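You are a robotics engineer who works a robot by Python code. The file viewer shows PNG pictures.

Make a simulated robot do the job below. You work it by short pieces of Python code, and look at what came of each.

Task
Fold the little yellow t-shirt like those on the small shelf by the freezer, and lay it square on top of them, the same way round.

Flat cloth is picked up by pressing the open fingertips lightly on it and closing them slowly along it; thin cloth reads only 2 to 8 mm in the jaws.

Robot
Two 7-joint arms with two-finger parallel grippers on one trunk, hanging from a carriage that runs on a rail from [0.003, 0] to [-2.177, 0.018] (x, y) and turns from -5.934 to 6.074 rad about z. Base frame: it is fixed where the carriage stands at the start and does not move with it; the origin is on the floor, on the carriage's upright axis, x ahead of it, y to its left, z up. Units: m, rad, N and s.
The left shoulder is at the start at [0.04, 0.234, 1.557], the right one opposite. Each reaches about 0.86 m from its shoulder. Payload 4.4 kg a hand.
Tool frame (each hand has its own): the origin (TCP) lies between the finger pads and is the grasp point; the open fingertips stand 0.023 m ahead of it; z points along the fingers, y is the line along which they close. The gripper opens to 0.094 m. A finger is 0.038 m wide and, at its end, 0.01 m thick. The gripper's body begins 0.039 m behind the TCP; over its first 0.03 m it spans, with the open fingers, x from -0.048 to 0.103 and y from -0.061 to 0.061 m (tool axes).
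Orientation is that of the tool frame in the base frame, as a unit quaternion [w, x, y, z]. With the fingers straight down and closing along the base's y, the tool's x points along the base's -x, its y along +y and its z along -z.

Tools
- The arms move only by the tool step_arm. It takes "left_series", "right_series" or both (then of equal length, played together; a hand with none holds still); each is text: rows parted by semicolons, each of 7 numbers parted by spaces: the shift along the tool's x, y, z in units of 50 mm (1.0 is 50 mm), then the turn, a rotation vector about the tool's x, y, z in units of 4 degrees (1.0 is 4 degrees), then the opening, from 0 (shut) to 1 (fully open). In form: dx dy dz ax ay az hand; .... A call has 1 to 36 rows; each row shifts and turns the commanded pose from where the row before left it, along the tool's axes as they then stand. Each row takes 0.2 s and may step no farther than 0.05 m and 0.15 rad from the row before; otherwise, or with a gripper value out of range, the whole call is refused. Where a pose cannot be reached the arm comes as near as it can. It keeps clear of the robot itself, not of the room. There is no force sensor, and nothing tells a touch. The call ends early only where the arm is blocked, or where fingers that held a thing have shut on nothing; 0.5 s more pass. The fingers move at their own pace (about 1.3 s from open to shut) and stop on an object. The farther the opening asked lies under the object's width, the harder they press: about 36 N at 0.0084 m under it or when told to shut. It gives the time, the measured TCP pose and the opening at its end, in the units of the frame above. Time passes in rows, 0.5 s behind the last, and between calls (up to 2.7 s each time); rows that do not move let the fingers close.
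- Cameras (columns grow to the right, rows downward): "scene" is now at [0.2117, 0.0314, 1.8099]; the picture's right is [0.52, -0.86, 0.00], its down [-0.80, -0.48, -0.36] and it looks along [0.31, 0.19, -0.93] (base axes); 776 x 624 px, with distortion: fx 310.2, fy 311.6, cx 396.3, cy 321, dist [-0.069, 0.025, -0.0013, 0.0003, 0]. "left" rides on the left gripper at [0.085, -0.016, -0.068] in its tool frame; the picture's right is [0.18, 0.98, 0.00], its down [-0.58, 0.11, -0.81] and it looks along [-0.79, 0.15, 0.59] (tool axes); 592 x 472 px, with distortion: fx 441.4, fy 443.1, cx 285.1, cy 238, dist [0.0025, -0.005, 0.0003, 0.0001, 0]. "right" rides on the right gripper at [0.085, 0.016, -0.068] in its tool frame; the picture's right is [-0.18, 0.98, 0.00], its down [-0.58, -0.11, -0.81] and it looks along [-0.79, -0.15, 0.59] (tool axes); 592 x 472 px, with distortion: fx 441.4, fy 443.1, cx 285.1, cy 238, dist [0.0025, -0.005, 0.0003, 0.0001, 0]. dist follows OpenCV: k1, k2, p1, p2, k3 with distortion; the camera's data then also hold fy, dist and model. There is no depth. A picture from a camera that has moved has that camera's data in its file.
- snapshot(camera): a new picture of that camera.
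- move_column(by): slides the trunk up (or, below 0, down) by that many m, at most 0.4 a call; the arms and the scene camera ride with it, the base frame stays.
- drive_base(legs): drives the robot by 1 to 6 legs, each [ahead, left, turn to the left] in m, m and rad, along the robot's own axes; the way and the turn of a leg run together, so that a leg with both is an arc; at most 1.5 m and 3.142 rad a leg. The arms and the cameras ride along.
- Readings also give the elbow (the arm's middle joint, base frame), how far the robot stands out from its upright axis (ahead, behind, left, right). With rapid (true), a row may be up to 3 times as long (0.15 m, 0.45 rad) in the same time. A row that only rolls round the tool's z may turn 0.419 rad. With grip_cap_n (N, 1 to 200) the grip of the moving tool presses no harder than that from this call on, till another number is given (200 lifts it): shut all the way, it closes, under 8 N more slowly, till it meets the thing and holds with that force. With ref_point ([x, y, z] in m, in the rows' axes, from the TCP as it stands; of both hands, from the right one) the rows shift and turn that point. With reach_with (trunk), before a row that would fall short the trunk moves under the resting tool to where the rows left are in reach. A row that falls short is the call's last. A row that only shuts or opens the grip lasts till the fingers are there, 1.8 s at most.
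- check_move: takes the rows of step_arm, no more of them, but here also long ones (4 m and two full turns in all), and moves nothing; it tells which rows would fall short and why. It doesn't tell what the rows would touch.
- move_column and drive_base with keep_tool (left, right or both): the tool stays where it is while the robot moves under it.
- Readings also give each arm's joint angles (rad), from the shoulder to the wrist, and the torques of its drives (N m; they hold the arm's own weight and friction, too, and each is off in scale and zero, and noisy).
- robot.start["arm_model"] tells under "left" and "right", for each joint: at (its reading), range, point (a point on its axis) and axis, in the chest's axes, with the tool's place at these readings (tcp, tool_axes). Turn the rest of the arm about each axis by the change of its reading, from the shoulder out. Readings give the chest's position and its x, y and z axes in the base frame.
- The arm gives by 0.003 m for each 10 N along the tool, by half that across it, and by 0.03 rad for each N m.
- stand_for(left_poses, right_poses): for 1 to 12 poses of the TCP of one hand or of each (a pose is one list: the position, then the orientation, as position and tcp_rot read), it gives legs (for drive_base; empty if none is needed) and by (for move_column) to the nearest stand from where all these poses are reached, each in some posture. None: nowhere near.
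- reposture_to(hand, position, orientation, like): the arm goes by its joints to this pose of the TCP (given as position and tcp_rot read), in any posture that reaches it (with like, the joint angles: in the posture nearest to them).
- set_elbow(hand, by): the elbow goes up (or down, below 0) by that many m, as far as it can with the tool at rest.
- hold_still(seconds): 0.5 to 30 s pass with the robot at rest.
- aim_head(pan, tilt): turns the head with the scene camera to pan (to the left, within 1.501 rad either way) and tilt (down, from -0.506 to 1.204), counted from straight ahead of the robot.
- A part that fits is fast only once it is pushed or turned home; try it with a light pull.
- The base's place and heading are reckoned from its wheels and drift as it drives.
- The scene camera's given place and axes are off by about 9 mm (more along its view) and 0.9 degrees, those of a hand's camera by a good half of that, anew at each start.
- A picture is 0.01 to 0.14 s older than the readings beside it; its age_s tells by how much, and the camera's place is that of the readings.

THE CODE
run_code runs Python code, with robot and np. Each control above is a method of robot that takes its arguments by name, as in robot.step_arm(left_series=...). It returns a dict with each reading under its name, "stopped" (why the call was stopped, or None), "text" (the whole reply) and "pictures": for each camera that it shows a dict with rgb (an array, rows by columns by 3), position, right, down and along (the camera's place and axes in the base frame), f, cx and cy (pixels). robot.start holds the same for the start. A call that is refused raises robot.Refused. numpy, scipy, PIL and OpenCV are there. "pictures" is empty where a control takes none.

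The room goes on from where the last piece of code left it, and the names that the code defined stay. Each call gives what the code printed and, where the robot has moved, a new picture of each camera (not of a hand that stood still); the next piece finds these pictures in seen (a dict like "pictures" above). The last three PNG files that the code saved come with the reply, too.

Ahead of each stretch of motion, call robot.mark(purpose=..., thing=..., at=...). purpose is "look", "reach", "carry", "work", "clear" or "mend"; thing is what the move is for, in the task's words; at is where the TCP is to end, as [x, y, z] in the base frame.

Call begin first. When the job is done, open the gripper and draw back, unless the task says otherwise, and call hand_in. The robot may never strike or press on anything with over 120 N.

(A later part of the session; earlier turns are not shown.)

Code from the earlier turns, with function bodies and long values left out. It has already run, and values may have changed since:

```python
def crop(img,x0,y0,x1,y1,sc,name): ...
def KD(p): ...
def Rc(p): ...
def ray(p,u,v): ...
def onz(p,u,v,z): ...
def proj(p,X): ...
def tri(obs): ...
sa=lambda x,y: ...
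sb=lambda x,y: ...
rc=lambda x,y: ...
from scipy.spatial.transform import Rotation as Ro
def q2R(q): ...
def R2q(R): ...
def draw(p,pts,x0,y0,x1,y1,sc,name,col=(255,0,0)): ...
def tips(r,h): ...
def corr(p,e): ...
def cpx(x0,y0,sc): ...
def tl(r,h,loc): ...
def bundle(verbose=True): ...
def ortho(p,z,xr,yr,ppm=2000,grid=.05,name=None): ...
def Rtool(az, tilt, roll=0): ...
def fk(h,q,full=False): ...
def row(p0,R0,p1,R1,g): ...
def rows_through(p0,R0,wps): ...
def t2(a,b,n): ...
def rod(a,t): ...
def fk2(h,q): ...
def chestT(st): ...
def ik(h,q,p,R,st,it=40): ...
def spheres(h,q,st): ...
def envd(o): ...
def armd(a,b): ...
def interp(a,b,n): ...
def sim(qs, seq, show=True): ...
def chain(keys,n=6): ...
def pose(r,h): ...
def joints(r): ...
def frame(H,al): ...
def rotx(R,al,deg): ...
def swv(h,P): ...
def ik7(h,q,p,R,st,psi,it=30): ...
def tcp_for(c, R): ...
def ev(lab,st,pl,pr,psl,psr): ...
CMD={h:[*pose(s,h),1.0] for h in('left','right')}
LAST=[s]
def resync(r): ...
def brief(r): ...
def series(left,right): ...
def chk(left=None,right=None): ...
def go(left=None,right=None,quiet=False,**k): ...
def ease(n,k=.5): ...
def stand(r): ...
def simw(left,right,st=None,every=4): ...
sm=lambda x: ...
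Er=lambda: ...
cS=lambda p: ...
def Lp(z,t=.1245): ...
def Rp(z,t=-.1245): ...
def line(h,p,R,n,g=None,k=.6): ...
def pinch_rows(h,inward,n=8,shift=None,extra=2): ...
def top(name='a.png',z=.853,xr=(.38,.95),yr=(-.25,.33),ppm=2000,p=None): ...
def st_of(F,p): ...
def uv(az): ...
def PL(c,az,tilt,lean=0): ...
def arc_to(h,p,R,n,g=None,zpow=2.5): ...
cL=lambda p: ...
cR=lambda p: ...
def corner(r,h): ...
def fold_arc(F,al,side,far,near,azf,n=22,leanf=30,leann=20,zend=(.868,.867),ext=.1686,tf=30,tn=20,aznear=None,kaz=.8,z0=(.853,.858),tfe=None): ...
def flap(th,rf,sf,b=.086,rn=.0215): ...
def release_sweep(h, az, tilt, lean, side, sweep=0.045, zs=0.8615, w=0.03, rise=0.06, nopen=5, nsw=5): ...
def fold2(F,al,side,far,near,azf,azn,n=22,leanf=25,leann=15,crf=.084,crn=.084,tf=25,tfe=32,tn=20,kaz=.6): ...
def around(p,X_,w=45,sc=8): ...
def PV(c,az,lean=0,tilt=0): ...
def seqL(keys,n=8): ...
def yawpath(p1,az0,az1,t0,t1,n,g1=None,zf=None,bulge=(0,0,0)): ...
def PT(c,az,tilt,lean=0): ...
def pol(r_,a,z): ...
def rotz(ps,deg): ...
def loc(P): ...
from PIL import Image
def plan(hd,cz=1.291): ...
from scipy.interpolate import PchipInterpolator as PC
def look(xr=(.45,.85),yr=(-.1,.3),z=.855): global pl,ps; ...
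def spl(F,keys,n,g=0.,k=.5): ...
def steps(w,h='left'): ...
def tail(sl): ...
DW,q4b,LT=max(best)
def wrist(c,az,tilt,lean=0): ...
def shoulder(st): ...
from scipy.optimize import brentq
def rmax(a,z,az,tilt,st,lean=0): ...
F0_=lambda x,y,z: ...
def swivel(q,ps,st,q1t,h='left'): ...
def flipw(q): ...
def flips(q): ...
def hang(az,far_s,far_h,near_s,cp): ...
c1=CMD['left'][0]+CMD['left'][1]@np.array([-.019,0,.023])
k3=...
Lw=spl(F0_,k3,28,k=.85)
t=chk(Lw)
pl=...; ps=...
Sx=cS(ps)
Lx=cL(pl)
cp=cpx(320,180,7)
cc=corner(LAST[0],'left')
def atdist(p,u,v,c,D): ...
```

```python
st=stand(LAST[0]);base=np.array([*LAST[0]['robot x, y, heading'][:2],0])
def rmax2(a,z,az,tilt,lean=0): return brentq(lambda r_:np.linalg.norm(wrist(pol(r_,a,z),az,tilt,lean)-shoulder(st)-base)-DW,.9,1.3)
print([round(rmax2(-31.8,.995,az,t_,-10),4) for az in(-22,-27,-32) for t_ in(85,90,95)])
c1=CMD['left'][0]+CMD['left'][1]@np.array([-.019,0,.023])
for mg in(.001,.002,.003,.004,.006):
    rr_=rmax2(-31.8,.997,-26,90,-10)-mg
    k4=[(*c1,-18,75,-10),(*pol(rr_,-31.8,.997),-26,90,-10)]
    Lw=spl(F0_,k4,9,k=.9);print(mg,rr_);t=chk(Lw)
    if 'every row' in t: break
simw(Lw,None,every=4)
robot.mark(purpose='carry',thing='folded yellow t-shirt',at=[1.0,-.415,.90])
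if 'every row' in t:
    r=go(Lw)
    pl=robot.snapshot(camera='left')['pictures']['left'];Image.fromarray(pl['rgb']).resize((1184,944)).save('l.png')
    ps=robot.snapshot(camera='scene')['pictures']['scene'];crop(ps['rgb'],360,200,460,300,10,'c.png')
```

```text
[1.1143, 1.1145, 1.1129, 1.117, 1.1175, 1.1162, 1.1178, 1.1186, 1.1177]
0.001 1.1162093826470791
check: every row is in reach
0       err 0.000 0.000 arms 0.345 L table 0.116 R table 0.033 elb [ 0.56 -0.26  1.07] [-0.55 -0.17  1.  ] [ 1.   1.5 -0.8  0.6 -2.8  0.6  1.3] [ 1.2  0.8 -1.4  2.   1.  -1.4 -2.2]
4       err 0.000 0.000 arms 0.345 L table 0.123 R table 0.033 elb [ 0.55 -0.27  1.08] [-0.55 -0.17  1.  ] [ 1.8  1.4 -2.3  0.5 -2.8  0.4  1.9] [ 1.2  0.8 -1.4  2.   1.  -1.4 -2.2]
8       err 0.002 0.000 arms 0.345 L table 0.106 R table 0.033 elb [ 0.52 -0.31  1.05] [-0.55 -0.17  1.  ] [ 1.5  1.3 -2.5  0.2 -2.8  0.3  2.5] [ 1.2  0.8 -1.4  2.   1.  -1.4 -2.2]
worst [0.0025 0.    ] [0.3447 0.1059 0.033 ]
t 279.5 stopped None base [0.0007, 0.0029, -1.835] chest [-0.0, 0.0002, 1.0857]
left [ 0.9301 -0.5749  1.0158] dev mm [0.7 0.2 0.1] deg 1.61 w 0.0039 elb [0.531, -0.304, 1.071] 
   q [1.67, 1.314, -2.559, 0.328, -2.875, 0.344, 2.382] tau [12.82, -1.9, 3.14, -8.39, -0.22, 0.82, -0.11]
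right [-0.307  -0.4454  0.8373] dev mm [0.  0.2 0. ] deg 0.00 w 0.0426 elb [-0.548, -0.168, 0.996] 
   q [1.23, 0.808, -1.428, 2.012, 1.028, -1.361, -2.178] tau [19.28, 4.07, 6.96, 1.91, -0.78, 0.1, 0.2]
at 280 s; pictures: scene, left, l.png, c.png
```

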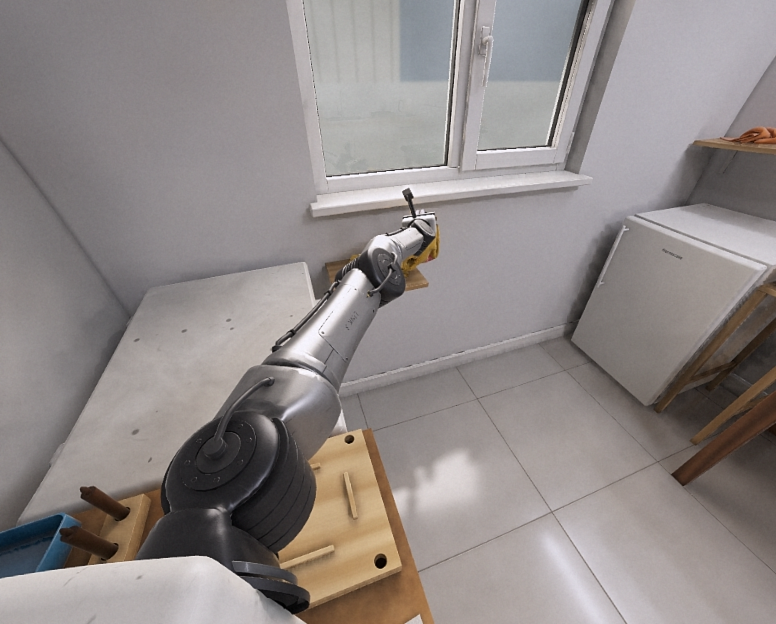

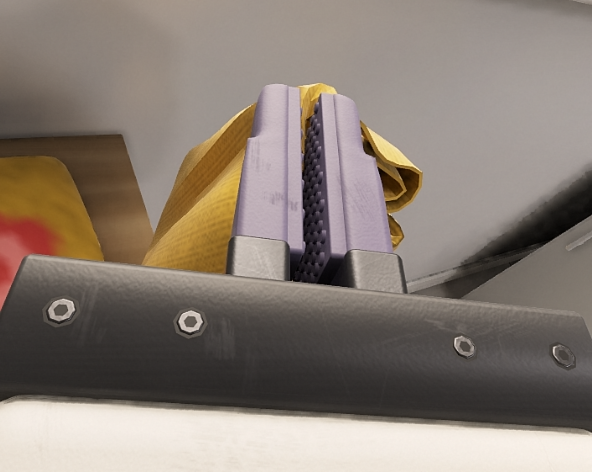

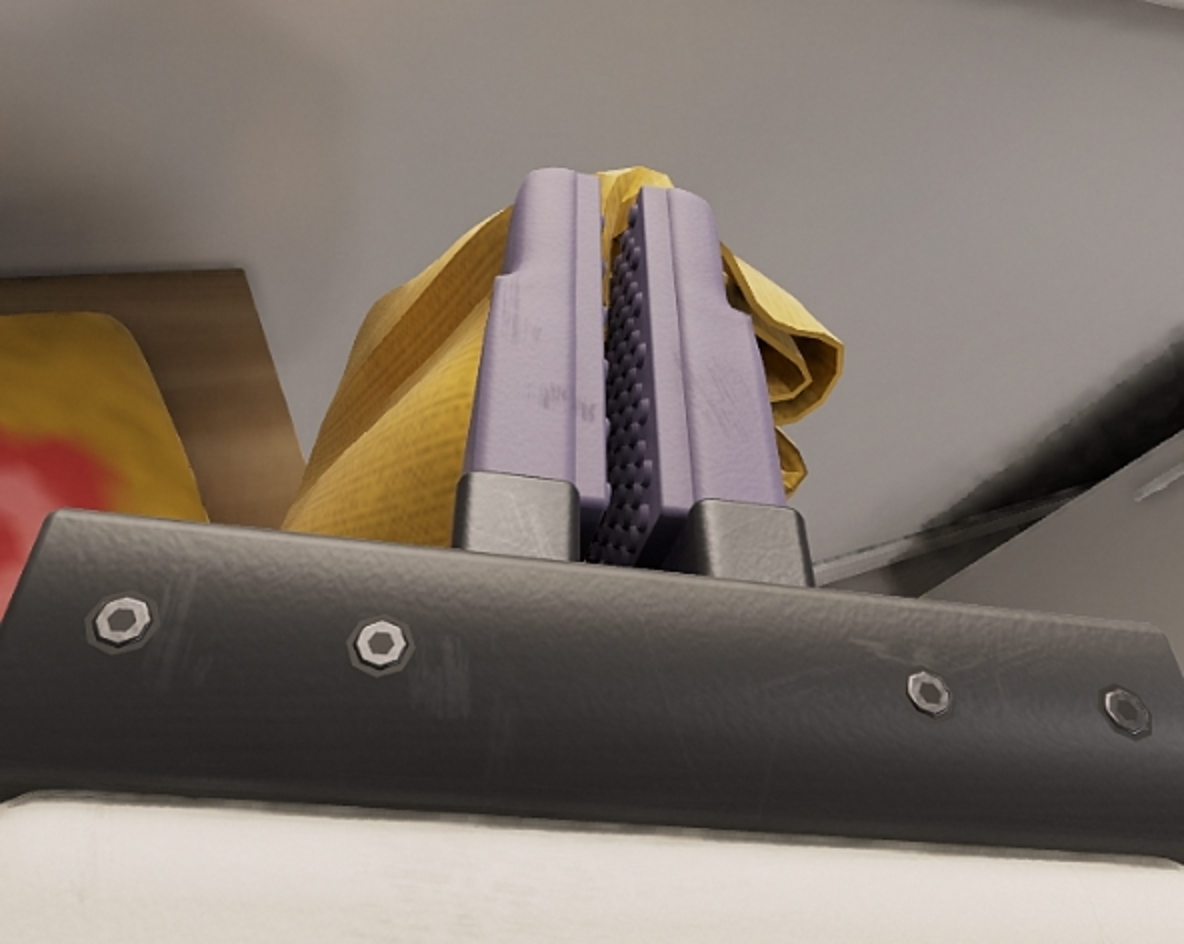

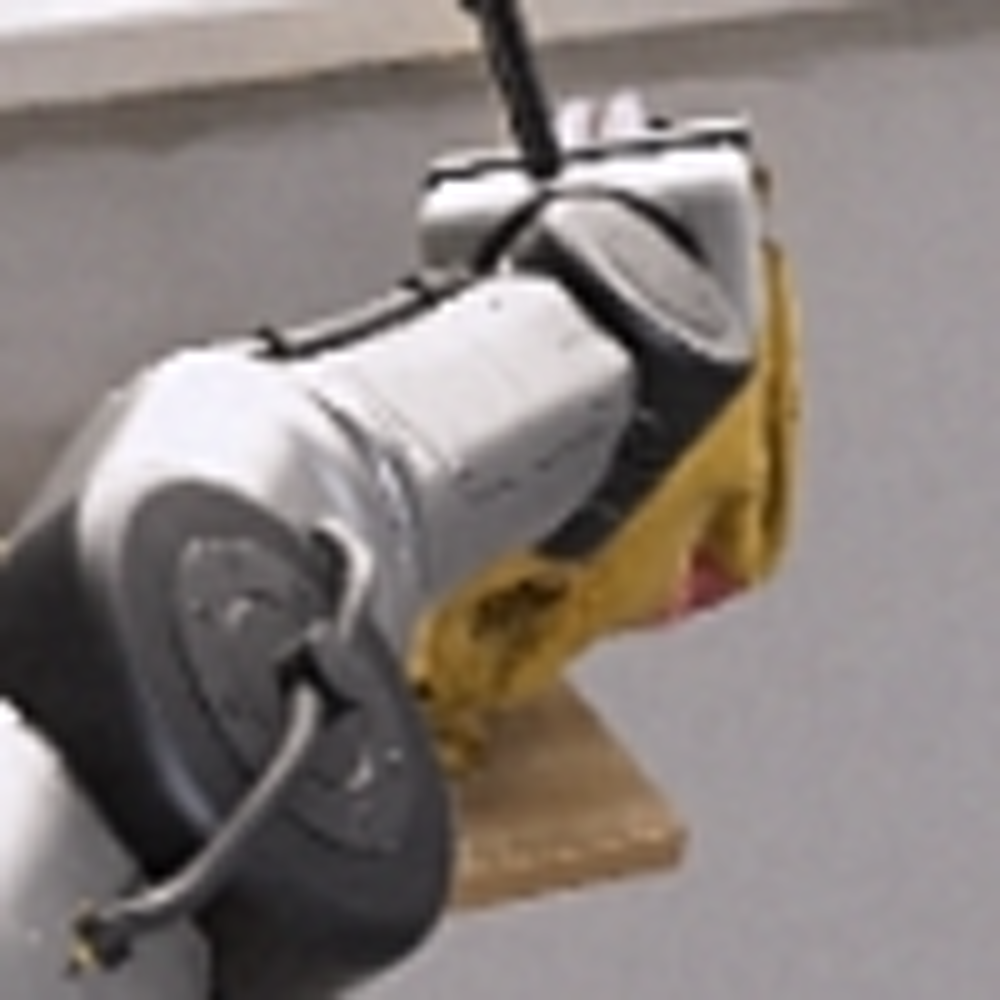

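```python
Sx=cS(ps);Lx=cL(pl);cp=cpx(360,200,10);cc=corner(LAST[0],'left');print('clamp',cc.round(4),np.hypot(*cc[:2]))
Rm=pose(LAST[0],'left')[1];print('az',np.degrees(np.arctan2(Rm[1,2],Rm[0,2])),'tilt',np.degrees(np.arccos(-Rm[2,2])))
for D in(.14,.151):
    Pf=atdist(Lx,188,152,cc,D)[1];print('far',Pf)
    for a in((450,705),(430,690),(480,705)):
        print(' near',a,atdist(Sx,*cp(*a),Pf,.165)[0],np.linalg.norm(atdist(Sx,*cp(*a),Pf,.165)[0]-cc).round(3))
print('edge pt',[onz(Lx,141,265,z).round(3) for z in(.85,.865,.88)])
print('stack corner px',(proj(Sx,[[.955,-.557,.826],[.955,-.557,.795]])-[360,200])*10)
```

```text
clamp [ 0.9489 -0.5876  0.9965] 1.11612394421384
az -25.72331379183737 tilt 88.41663511703095
far [ 1.049 -0.606  0.901]
 near (450, 705) [ 0.918 -0.523  0.843] 0.169
 near (430, 690) [ 0.92  -0.517  0.85 ] 0.165
 near (480, 705) [ 0.913 -0.532  0.845] 0.165
far [ 1.056 -0.609  0.892]
 near (450, 705) [ 0.924 -0.525  0.84 ] 0.17
 near (430, 690) [ 0.926 -0.519  0.846] 0.167
 near (480, 705) [ 0.918 -0.534  0.841] 0.167
edge pt [array([ 1.006, -0.572,  0.85 ]), array([ 0.999, -0.568,  0.865]), array([ 0.991, -0.565,  0.88 ])]
stack corner px [[498.2474 677.8762]
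 [497.0144 754.0385]]
at 280 s; pictures: none, as the robot has not moved
```

```python
LK=np.array([(-.038,.9965,-26,89.5,-10),(-.036,.976,-26,89,-10),(-.027,.960,-25.5,88,-11),(0,.955,-24.5,86,-13),(.035,.948,-23,83,-15),(.07,.922,-21,80,-17),(.10,.897,-19,76,-18),(.13,.874,-17,73,-18)])
dL=np.r_[0,np.cumsum(np.linalg.norm(np.diff(LK[:,:2],axis=0),axis=1))];SL=PC(dL,LK)
def lay(d_,mg=.0025):
    x,z,az_,tl_,ln=SL(d_);a=-31.8+(x+.038)*51.6
    return (*PL(pol(rmax2(a,z,az_,tl_,ln)-mg,a,z),az_,tl_,ln),0.)
print(dL)
L1=[lay(d_) for d_ in ease(12,.5)*dL[4]];L2=[lay(d_) for d_ in dL[4]+ease(12,.5)*(dL[-1]-dL[4])]
print(steps(L1));t=chk(L1+L2);print(L2[-1][0]+L2[-1][1]@[-.019,0,.023])
robot.mark(purpose='carry',thing='folded yellow t-shirt (lay on the stack)',at=[float(v) for v in L2[-1][0]])
if 'every row' in t:
    r=go(L1)
    pl=robot.snapshot(camera='left')['pictures']['left'];Image.fromarray(pl['rgb']).resize((1184,944)).save('l.png')
    ps=robot.snapshot(camera='scene')['pictures']['scene'];crop(ps['rgb'],350,205,450,305,10,'c.png')
```

```text
[0.     0.0206 0.039  0.0664 0.1021 0.1457 0.1848 0.2226]
(np.float64(0.0121), 0.021)
check: left hand would fall short: row 2 (row 2: joint 3, 5 at its end (1 is at the shoulder); short by 0.007 m and 0.0 rad; another posture of the arm reaches the last pose; with reach_with the robot looks for a place from which the rows are in reach)
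[ 1.0075 -0.4304  0.874 ]
at 282 s; pictures: scene
```

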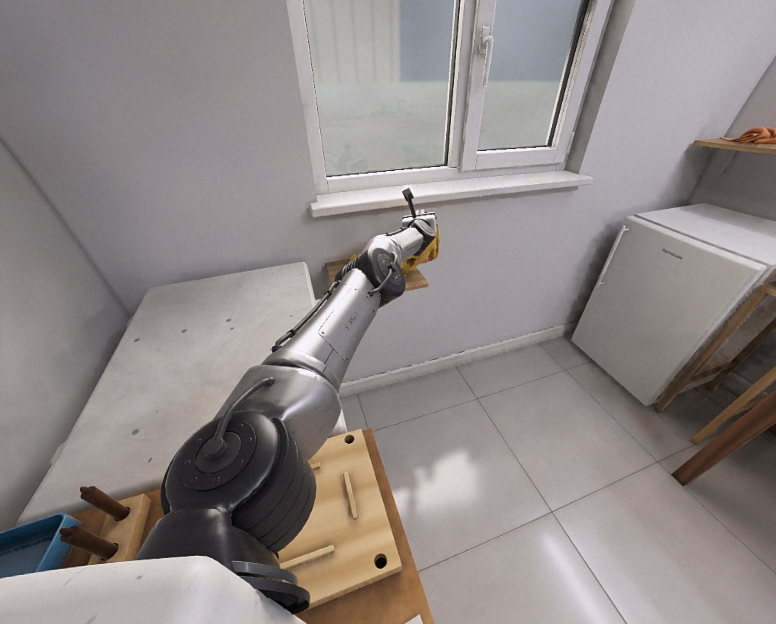

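```python
def mk(da,dt,mg):
    global SL
    K=LK.copy();K[1:5,2]+=da*np.array([1,1,.8,.5]);K[1:5,3]+=dt*np.array([1,1,.8,.5]);K[0,3]=88.5;SL=PC(dL,K)
    return [lay(d_,mg) for d_ in ease(12,.5)*dL[4]],[lay(d_,mg) for d_ in dL[4]+ease(12,.5)*(dL[-1]-dL[4])]
okv=[]
for da,dt,mg in((0,-2,.0025),(0,-4,.0025),(2,-2,.0025),(3,0,.0025),(2,-4,.002),(0,-2,.004),(0,-4,.001),(2,-2,.001)):
    L1,L2=mk(da,dt,mg);print(da,dt,mg,end=' ');t=chk(L1+L2)
    if 'every row' in t: okv.append((da,dt,mg))
print(okv)
```

```text
0 -2 0.0025 check: every row is in reach
0 -4 0.0025 check: every row is in reach
2 -2 0.0025 check: every row is in reach
3 0 0.0025 check: every row is in reach
2 -4 0.002 check: every row is in reach
0 -2 0.004 check: every row is in reach
0 -4 0.001 check: every row is in reach
2 -2 0.001 check: every row is in reach
[(0, -2, 0.0025), (0, -4, 0.0025), (2, -2, 0.0025), (3, 0, 0.0025), (2, -4, 0.002), (0, -2, 0.004), (0, -4, 0.001), (2, -2, 0.001)]
at 282 s; pictures: scene
```

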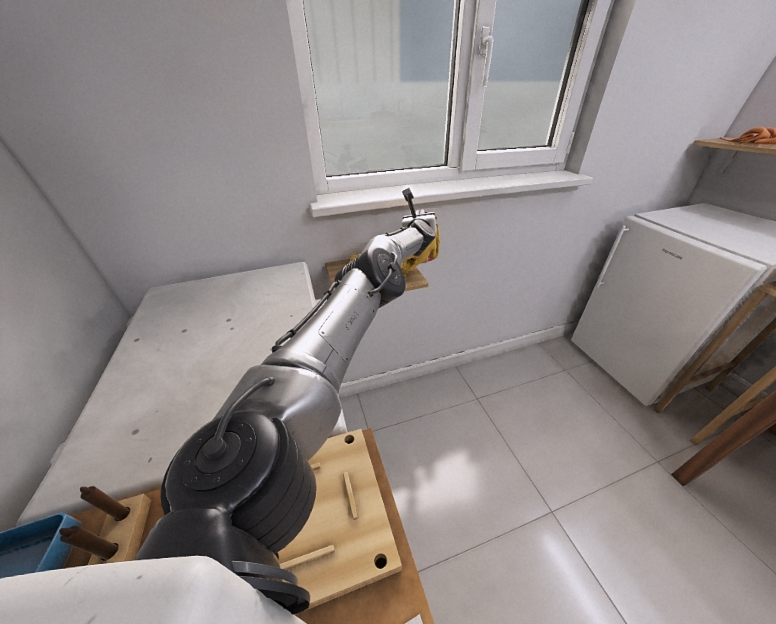

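```python
L1,L2=mk(2,-2,.001)
robot.mark(purpose='carry',thing='folded yellow t-shirt (lay on the stack)',at=[float(v) for v in L2[-1][0]])
r=go(L1)
def look2(box=(350,205,450,305)):
    global pl,ps
    pl=robot.snapshot(camera='left')['pictures']['left'];Image.fromarray(pl['rgb']).resize((1184,944)).save('l.png')
    ps=robot.snapshot(camera='scene')['pictures']['scene'];crop(ps['rgb'],*box,10,'c.png')
look2();print(corner(r,'left'))
```

```text
t 284.4 stopped None base [0.0007, 0.003, -1.835] chest [-0.0001, -0.0001, 1.0848]
left [ 0.9637 -0.5087  0.9691] dev mm [-1.7  1.3 -0.2] deg 1.40 w 0.0039 elb [0.554, -0.263, 1.062] 
   q [1.559, 1.45, -2.337, 0.393, -2.803, 0.274, 2.285] tau [8.44, 0.47, 3.97, -7.55, -0.21, 0.64, -0.04]
right [-0.3071 -0.4458  0.8374] dev mm [-0.1 -0.2  0.1] deg 0.00 w 0.0426 elb [-0.548, -0.168, 0.996] 
   q [1.232, 0.808, -1.428, 2.012, 1.03, -1.363, -2.178] tau [19.94, 4.03, 7.06, 2.01, -0.83, 0.12, 0.18]
[ 0.9798 -0.5212  0.9473]
at 285 s; pictures: scene, left, l.png, c.png
```

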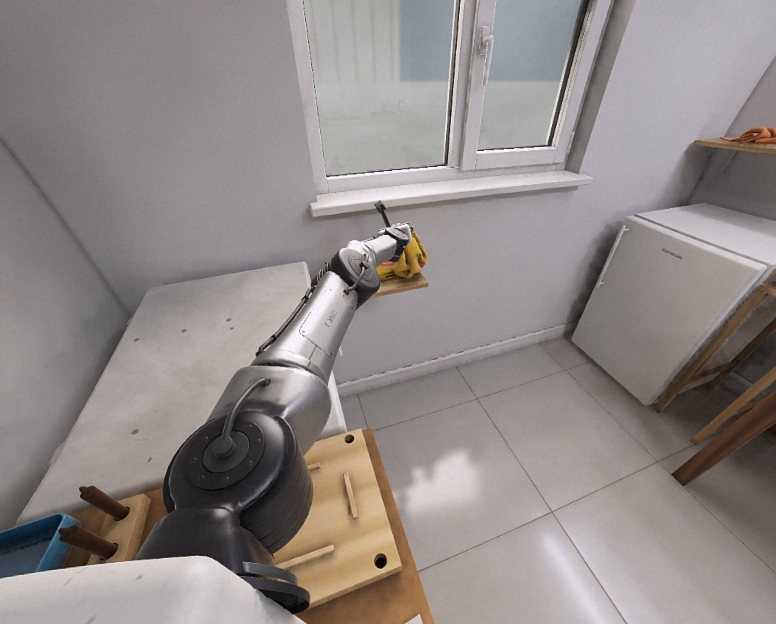

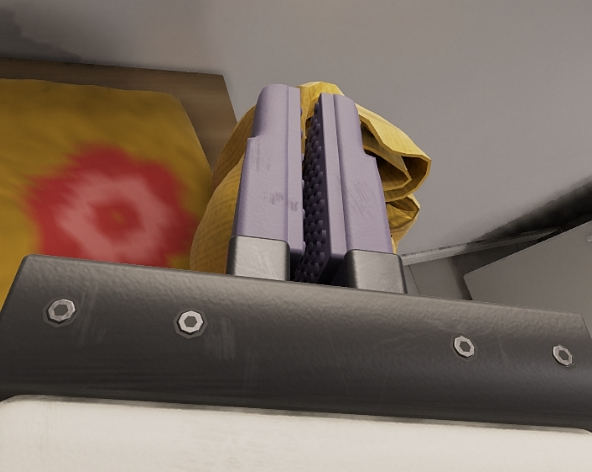

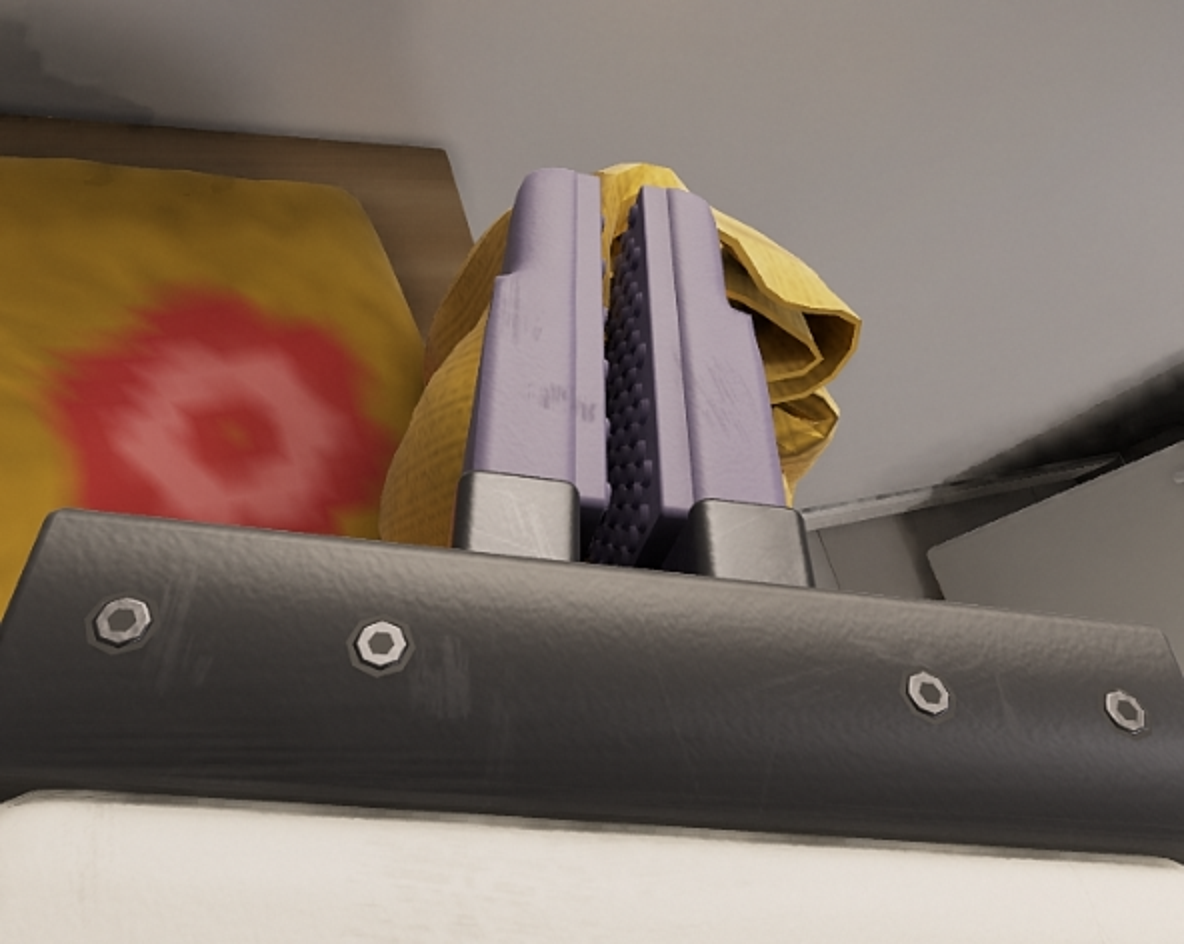

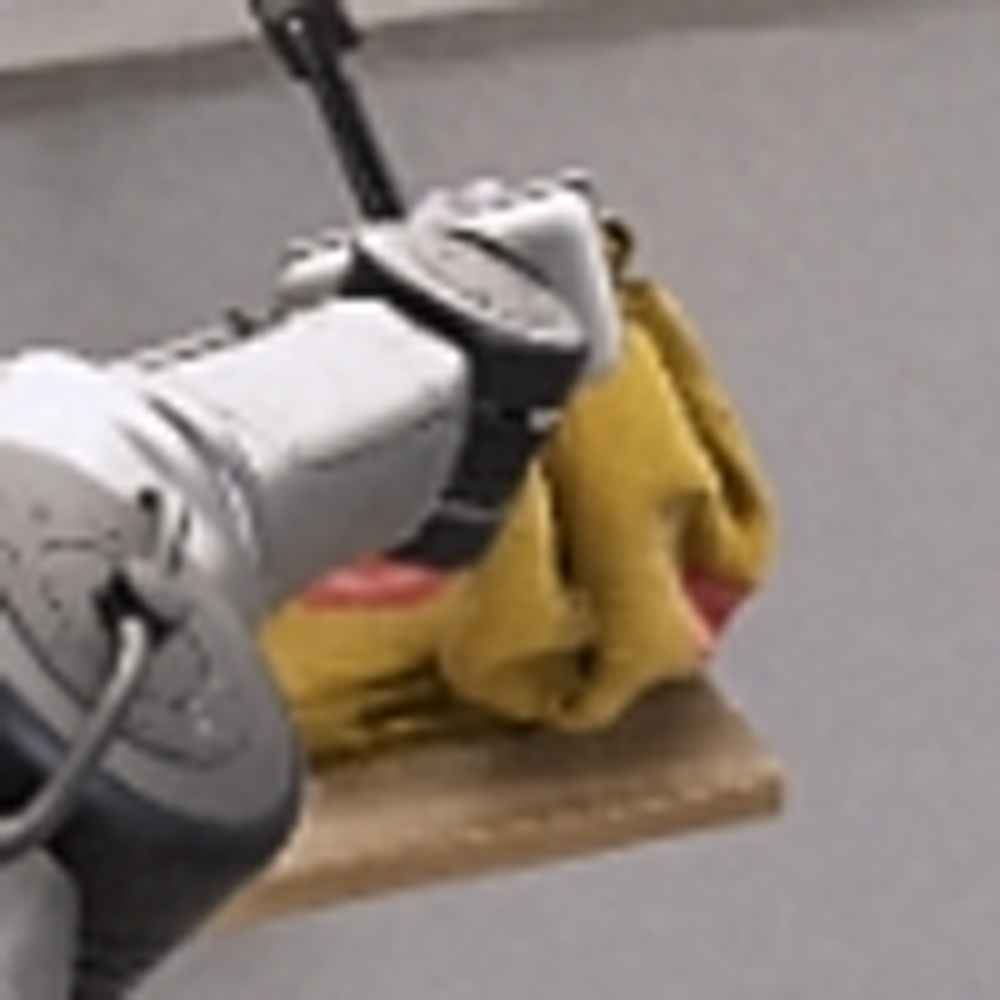

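```python
Sx=cS(ps);cp=cpx(350,205,10)
print([onz(Sx,*cp(590,728),z).round(3) for z in(.80,.815,.83)])
robot.mark(purpose='carry',thing='folded yellow t-shirt (lay on the stack)',at=[float(v) for v in L2[-1][0]])
r=go(L2[:9])
look2((340,210,440,310));print(corner(r,'left'))
```

```text
[array([ 0.935, -0.545,  0.8  ]), array([ 0.912, -0.535,  0.815]), array([ 0.889, -0.526,  0.83 ])]
t 287.1 stopped None base [0.0007, 0.0029, -1.835] chest [-0.0, -0.0, 1.0848]
left [ 0.9877 -0.4345  0.9122] dev mm [-3.2  2.8  0.6] deg 1.64 w 0.0039 elb [0.567, -0.23, 1.053] 
   q [1.29, 1.524, -2.342, 0.424, -2.759, 0.164, 2.56] tau [4.73, 6.12, 2.63, -8.96, -0.02, 0.86, -0.06]
right [-0.3071 -0.4456  0.8373] dev mm [-0.1  0.   0. ] deg 0.00 w 0.0426 elb [-0.548, -0.168, 0.996] 
   q [1.232, 0.808, -1.428, 2.012, 1.03, -1.363, -2.178] tau [19.57, 4.1, 7.21, 1.62, -0.81, 0.11, 0.17]
[ 1.0012 -0.4466  0.8885]
at 287 s; pictures: scene, left, l.png, c.png
```

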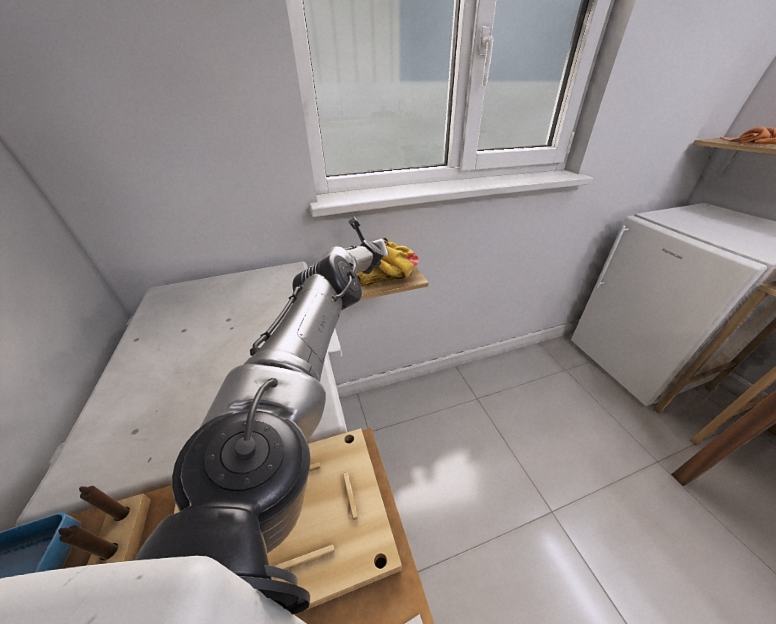

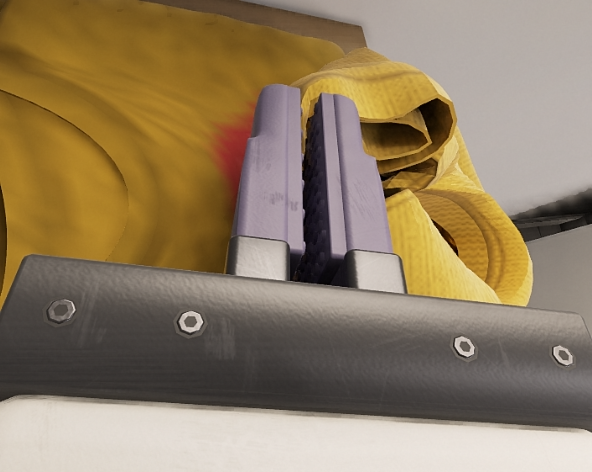

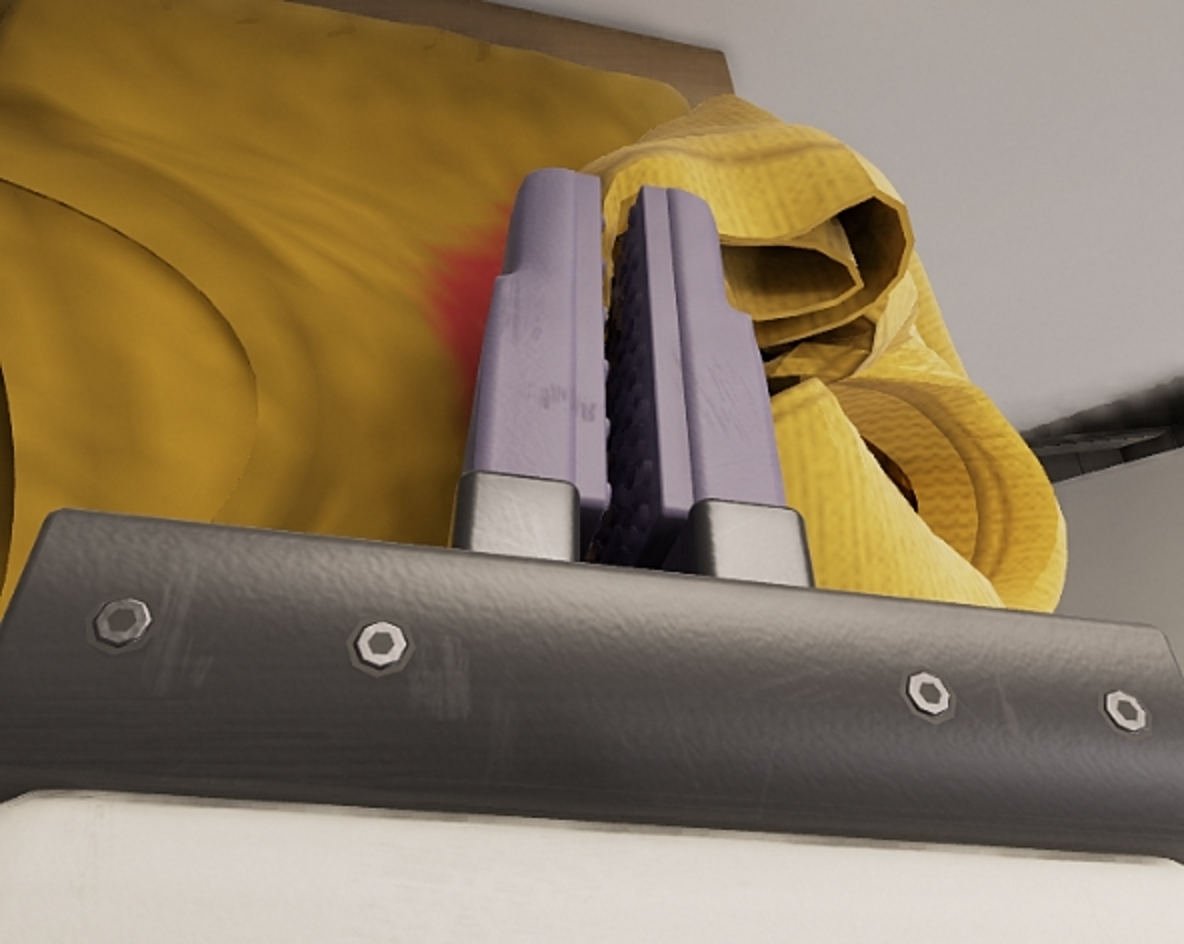

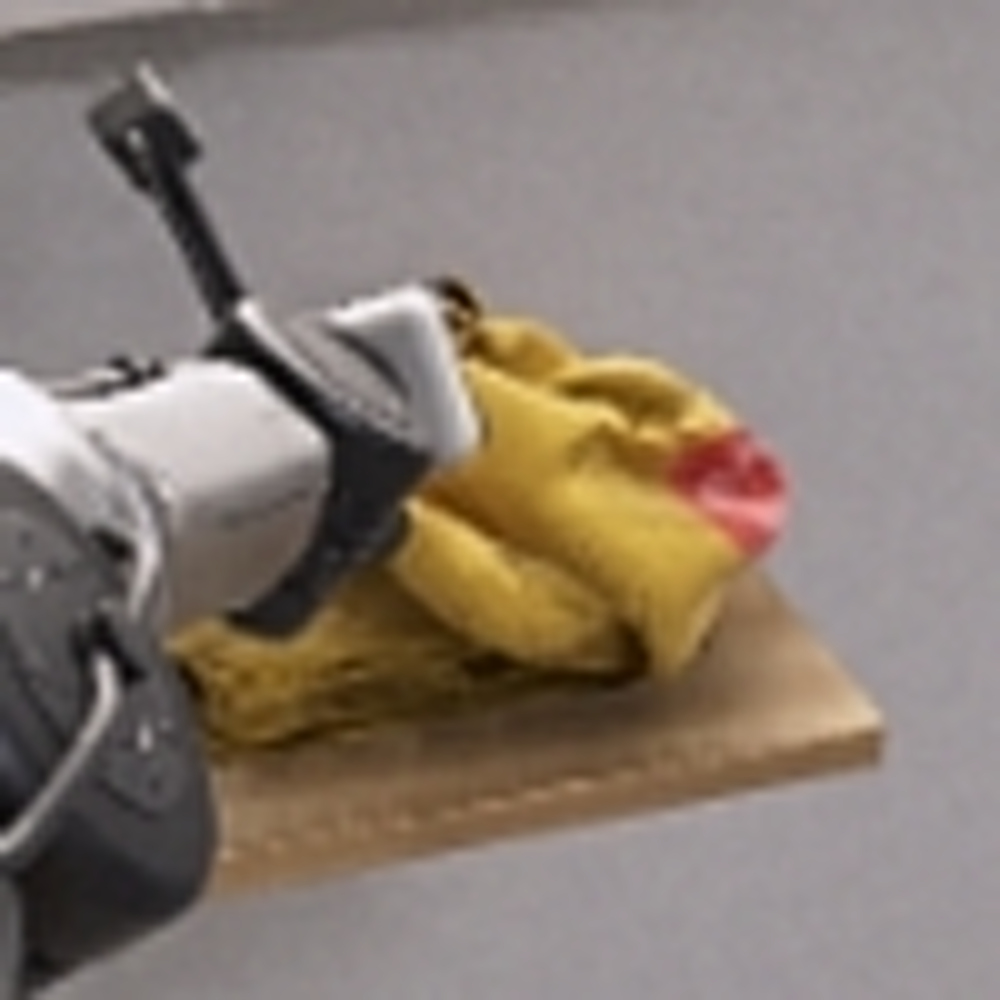

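```python
def PR(c,az,tilt,roll):
    R=Rtool(az,tilt,180+roll);return np.array(c)-R@np.array([-.019,0,.023]),R
def rmax3(a,z,az,tilt,roll):
    def f(r_):
        p_,R_=PR(pol(r_,a,z),az,tilt,roll);return np.linalg.norm(p_-R_[:,2]*LT-shoulder(st)-base)-DW
    return brentq(f,.9,1.3)
r=LAST[0];print(r['text'][:60],[l for l in r['text'].split('\n') if 'allow' in l])
def cline(c1,R1,n,g=0.,k=.6,bulge=(0,0,0)):
    p0,R0,g0=CMD['left'];o=np.array([-.019,0,.023]);c0=p0+R0@o;rv=Ro.from_matrix(R0.T@R1).as_rotvec();out=[]
    for f in ease(n,k):
        R_=R0@Ro.from_rotvec(rv*f).as_matrix();out.append((c0+(np.array(c1)-c0)*f+np.array(bulge)*np.sin(np.pi*f)-R_@o,R_,g0+(g-g0)*f))
    return out
for tl_,mg in((74,.003),(74,.008),(68,.003),(68,.008)):
    rr_=rmax3(-22.8,.888,-20,tl_,-82)-mg
    Lw=cline(pol(rr_,-22.8,.888),PR([0,0,0],-20,tl_,-82)[1],13,k=.4);print(tl_,mg,round(rr_,4),steps(Lw),end=' ');t=chk(Lw)
simw(Lw,None,every=4)
```

```text
time_s: 287.1
left_position: [0.9877, -0.4345, 0.9122]
left_ ["left joints allow a turn about the tool's z of: [5.76, -0.524]"]
74 0.003 1.0998 (np.float64(0.0039), 0.106) check: every row is in reach
74 0.008 1.0948 (np.float64(0.004), 0.106) check: every row is in reach
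68 0.003 1.0967 (np.float64(0.0038), 0.107) check: every row is in reach
68 0.008 1.0917 (np.float64(0.0039), 0.107) check: every row is in reach
0       err 0.000 0.000 arms 0.345 L table 0.101 R table 0.034 elb [ 0.56 -0.24  1.04] [-0.55 -0.17  1.  ] [ 1.1  1.5 -2.3  0.3 -2.8  0.1  2.9] [ 1.2  0.8 -1.4  2.   1.  -1.4 -2.2]
4       err 0.000 0.000 arms 0.345 L table 0.108 R table 0.034 elb [ 0.57 -0.23  1.05] [-0.55 -0.17  1.  ] [ 1.2  1.5 -2.3  0.4 -2.6  0.2  2.9] [ 1.2  0.8 -1.4  2.   1.  -1.4 -2.2]
8       err 0.000 0.000 arms 0.345 L table 0.112 R table 0.034 elb [ 0.57 -0.22  1.06] [-0.55 -0.17  1.  ] [ 1.2  1.6 -2.2  0.5 -2.4  0.2  3. ] [ 1.2  0.8 -1.4  2.   1.  -1.4 -2.2]
12      err 0.002 0.000 arms 0.345 L lid 0.089 R table 0.034 elb [ 0.57 -0.21  1.06] [-0.55 -0.17  1.  ] [ 1.1  1.6 -2.1  0.4 -2.1  0.1  3. ] [ 1.2  0.8 -1.4  2.   1.  -1.4 -2.2]
worst [0.0025 0.    ] [0.3447 0.0892 0.0336]
at 287 s; pictures: scene
```

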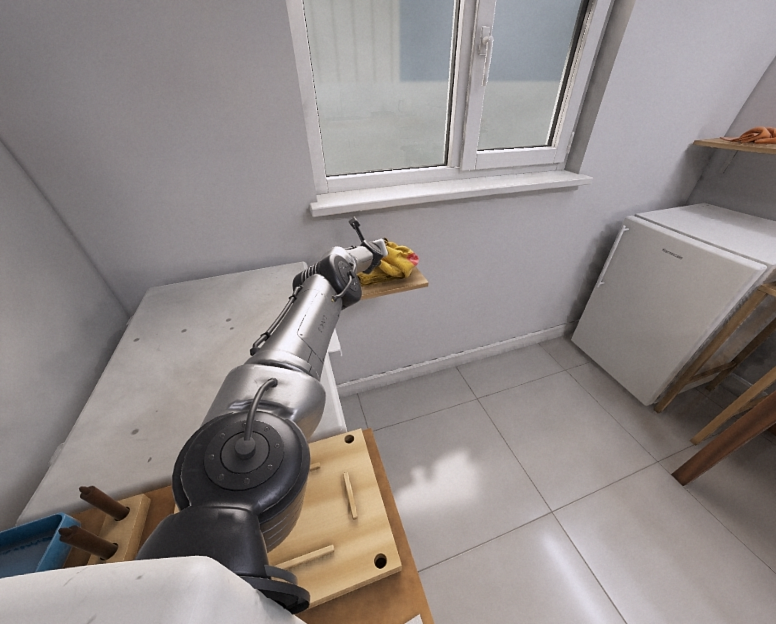

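```python
look2((310,190,470,320))
print(CMD['left'])
```

```text
[array([ 0.9909, -0.4373,  0.9116]), array([[ 0.3424, -0.2982,  0.891 ],
       [ 0.201 , -0.9031, -0.3795],
       [ 0.9178,  0.309 , -0.2493]]), 0.0]
at 287 s; pictures: l.png, c.png
```

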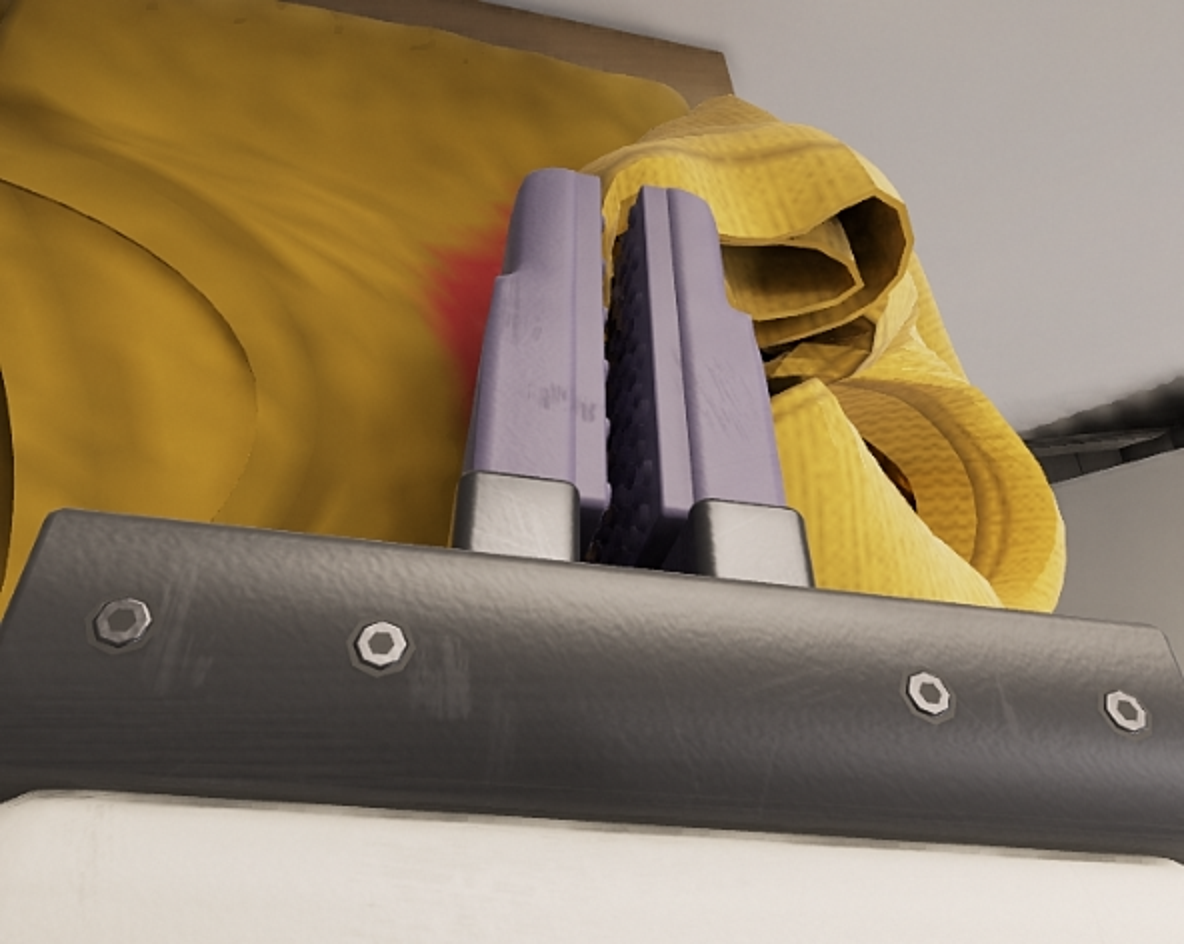

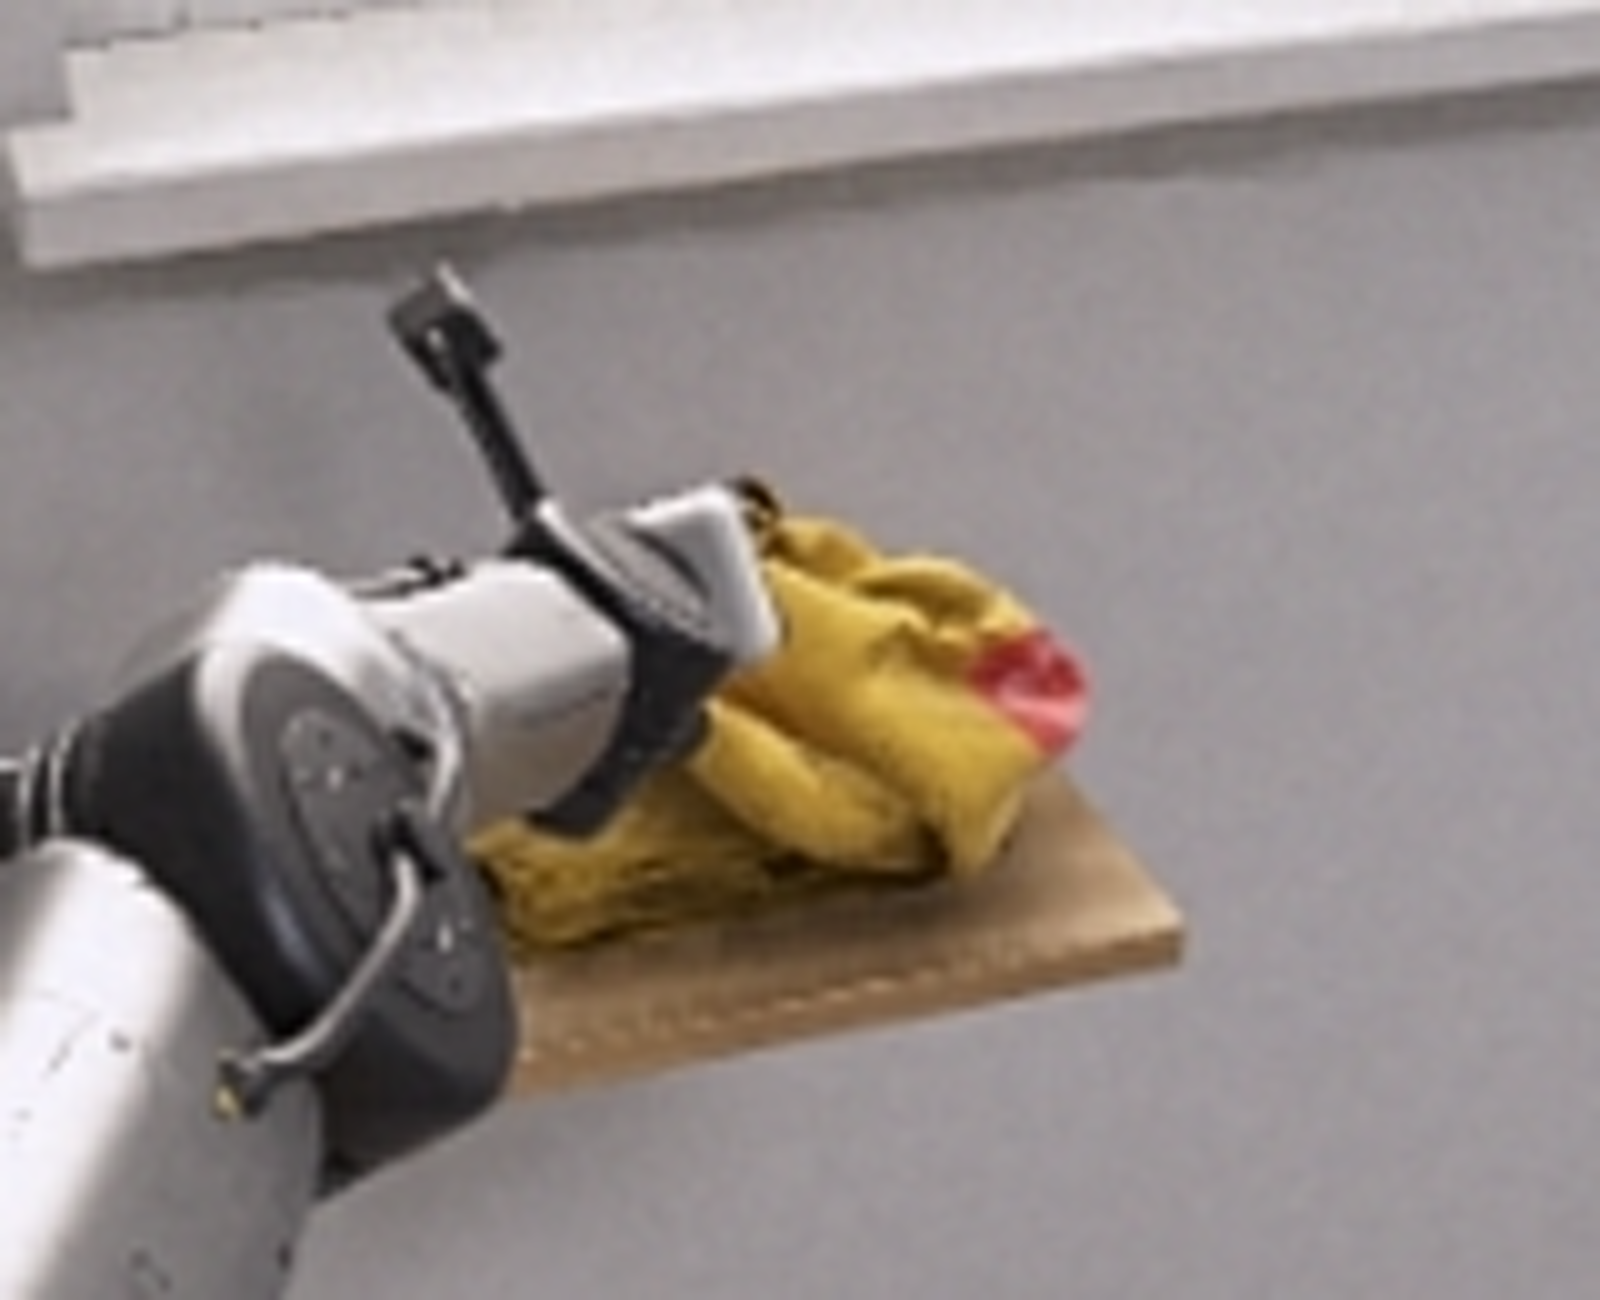

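```python
tl_=72
c1=pol(rmax3(-22.8,.888,-20,tl_,-82)-.003,-22.8,.888)
print(c1)
Lw=cline(c1,PR([0,0,0],-20,tl_,-82)[1],13,k=.4)
t=chk(Lw)
print(steps(Lw))
if 'every row' in t:
    robot.mark(purpose='carry',thing='little yellow t-shirt',at=[float(x) for x in Lw[-1][0]])
    r=go(Lw)
    look2((310,190,470,320))
```

```text
[ 1.0132 -0.4259  0.888 ]
check: every row is in reach
(np.float64(0.0039), 0.106)
t 291.8 stopped None base [0.0008, 0.003, -1.835] chest [0.0, -0.0001, 1.0721]
left [ 0.9968 -0.3975  0.8985] dev mm [-3.   3.5  0.9] deg 1.53 w 0.0036 elb [0.579, -0.192, 1.042] 
   q [1.904, 1.663, -2.566, 0.506, -2.478, 0.241, 3.0] tau [0.63, -7.24, 5.27, -5.94, -0.05, 0.03, 0.01]
right [-0.307  -0.4458  0.8374] dev mm [ 0.  -0.2  0.1] deg 0.00 w 0.0426 elb [-0.549, -0.17, 0.994] 
   q [1.272, 0.813, -1.442, 2.023, 1.061, -1.368, -2.171] tau [19.52, 3.68, 7.05, 1.19, -0.74, 0.05, 0.21]
at 292 s; pictures: scene, left, l.png, c.png
```

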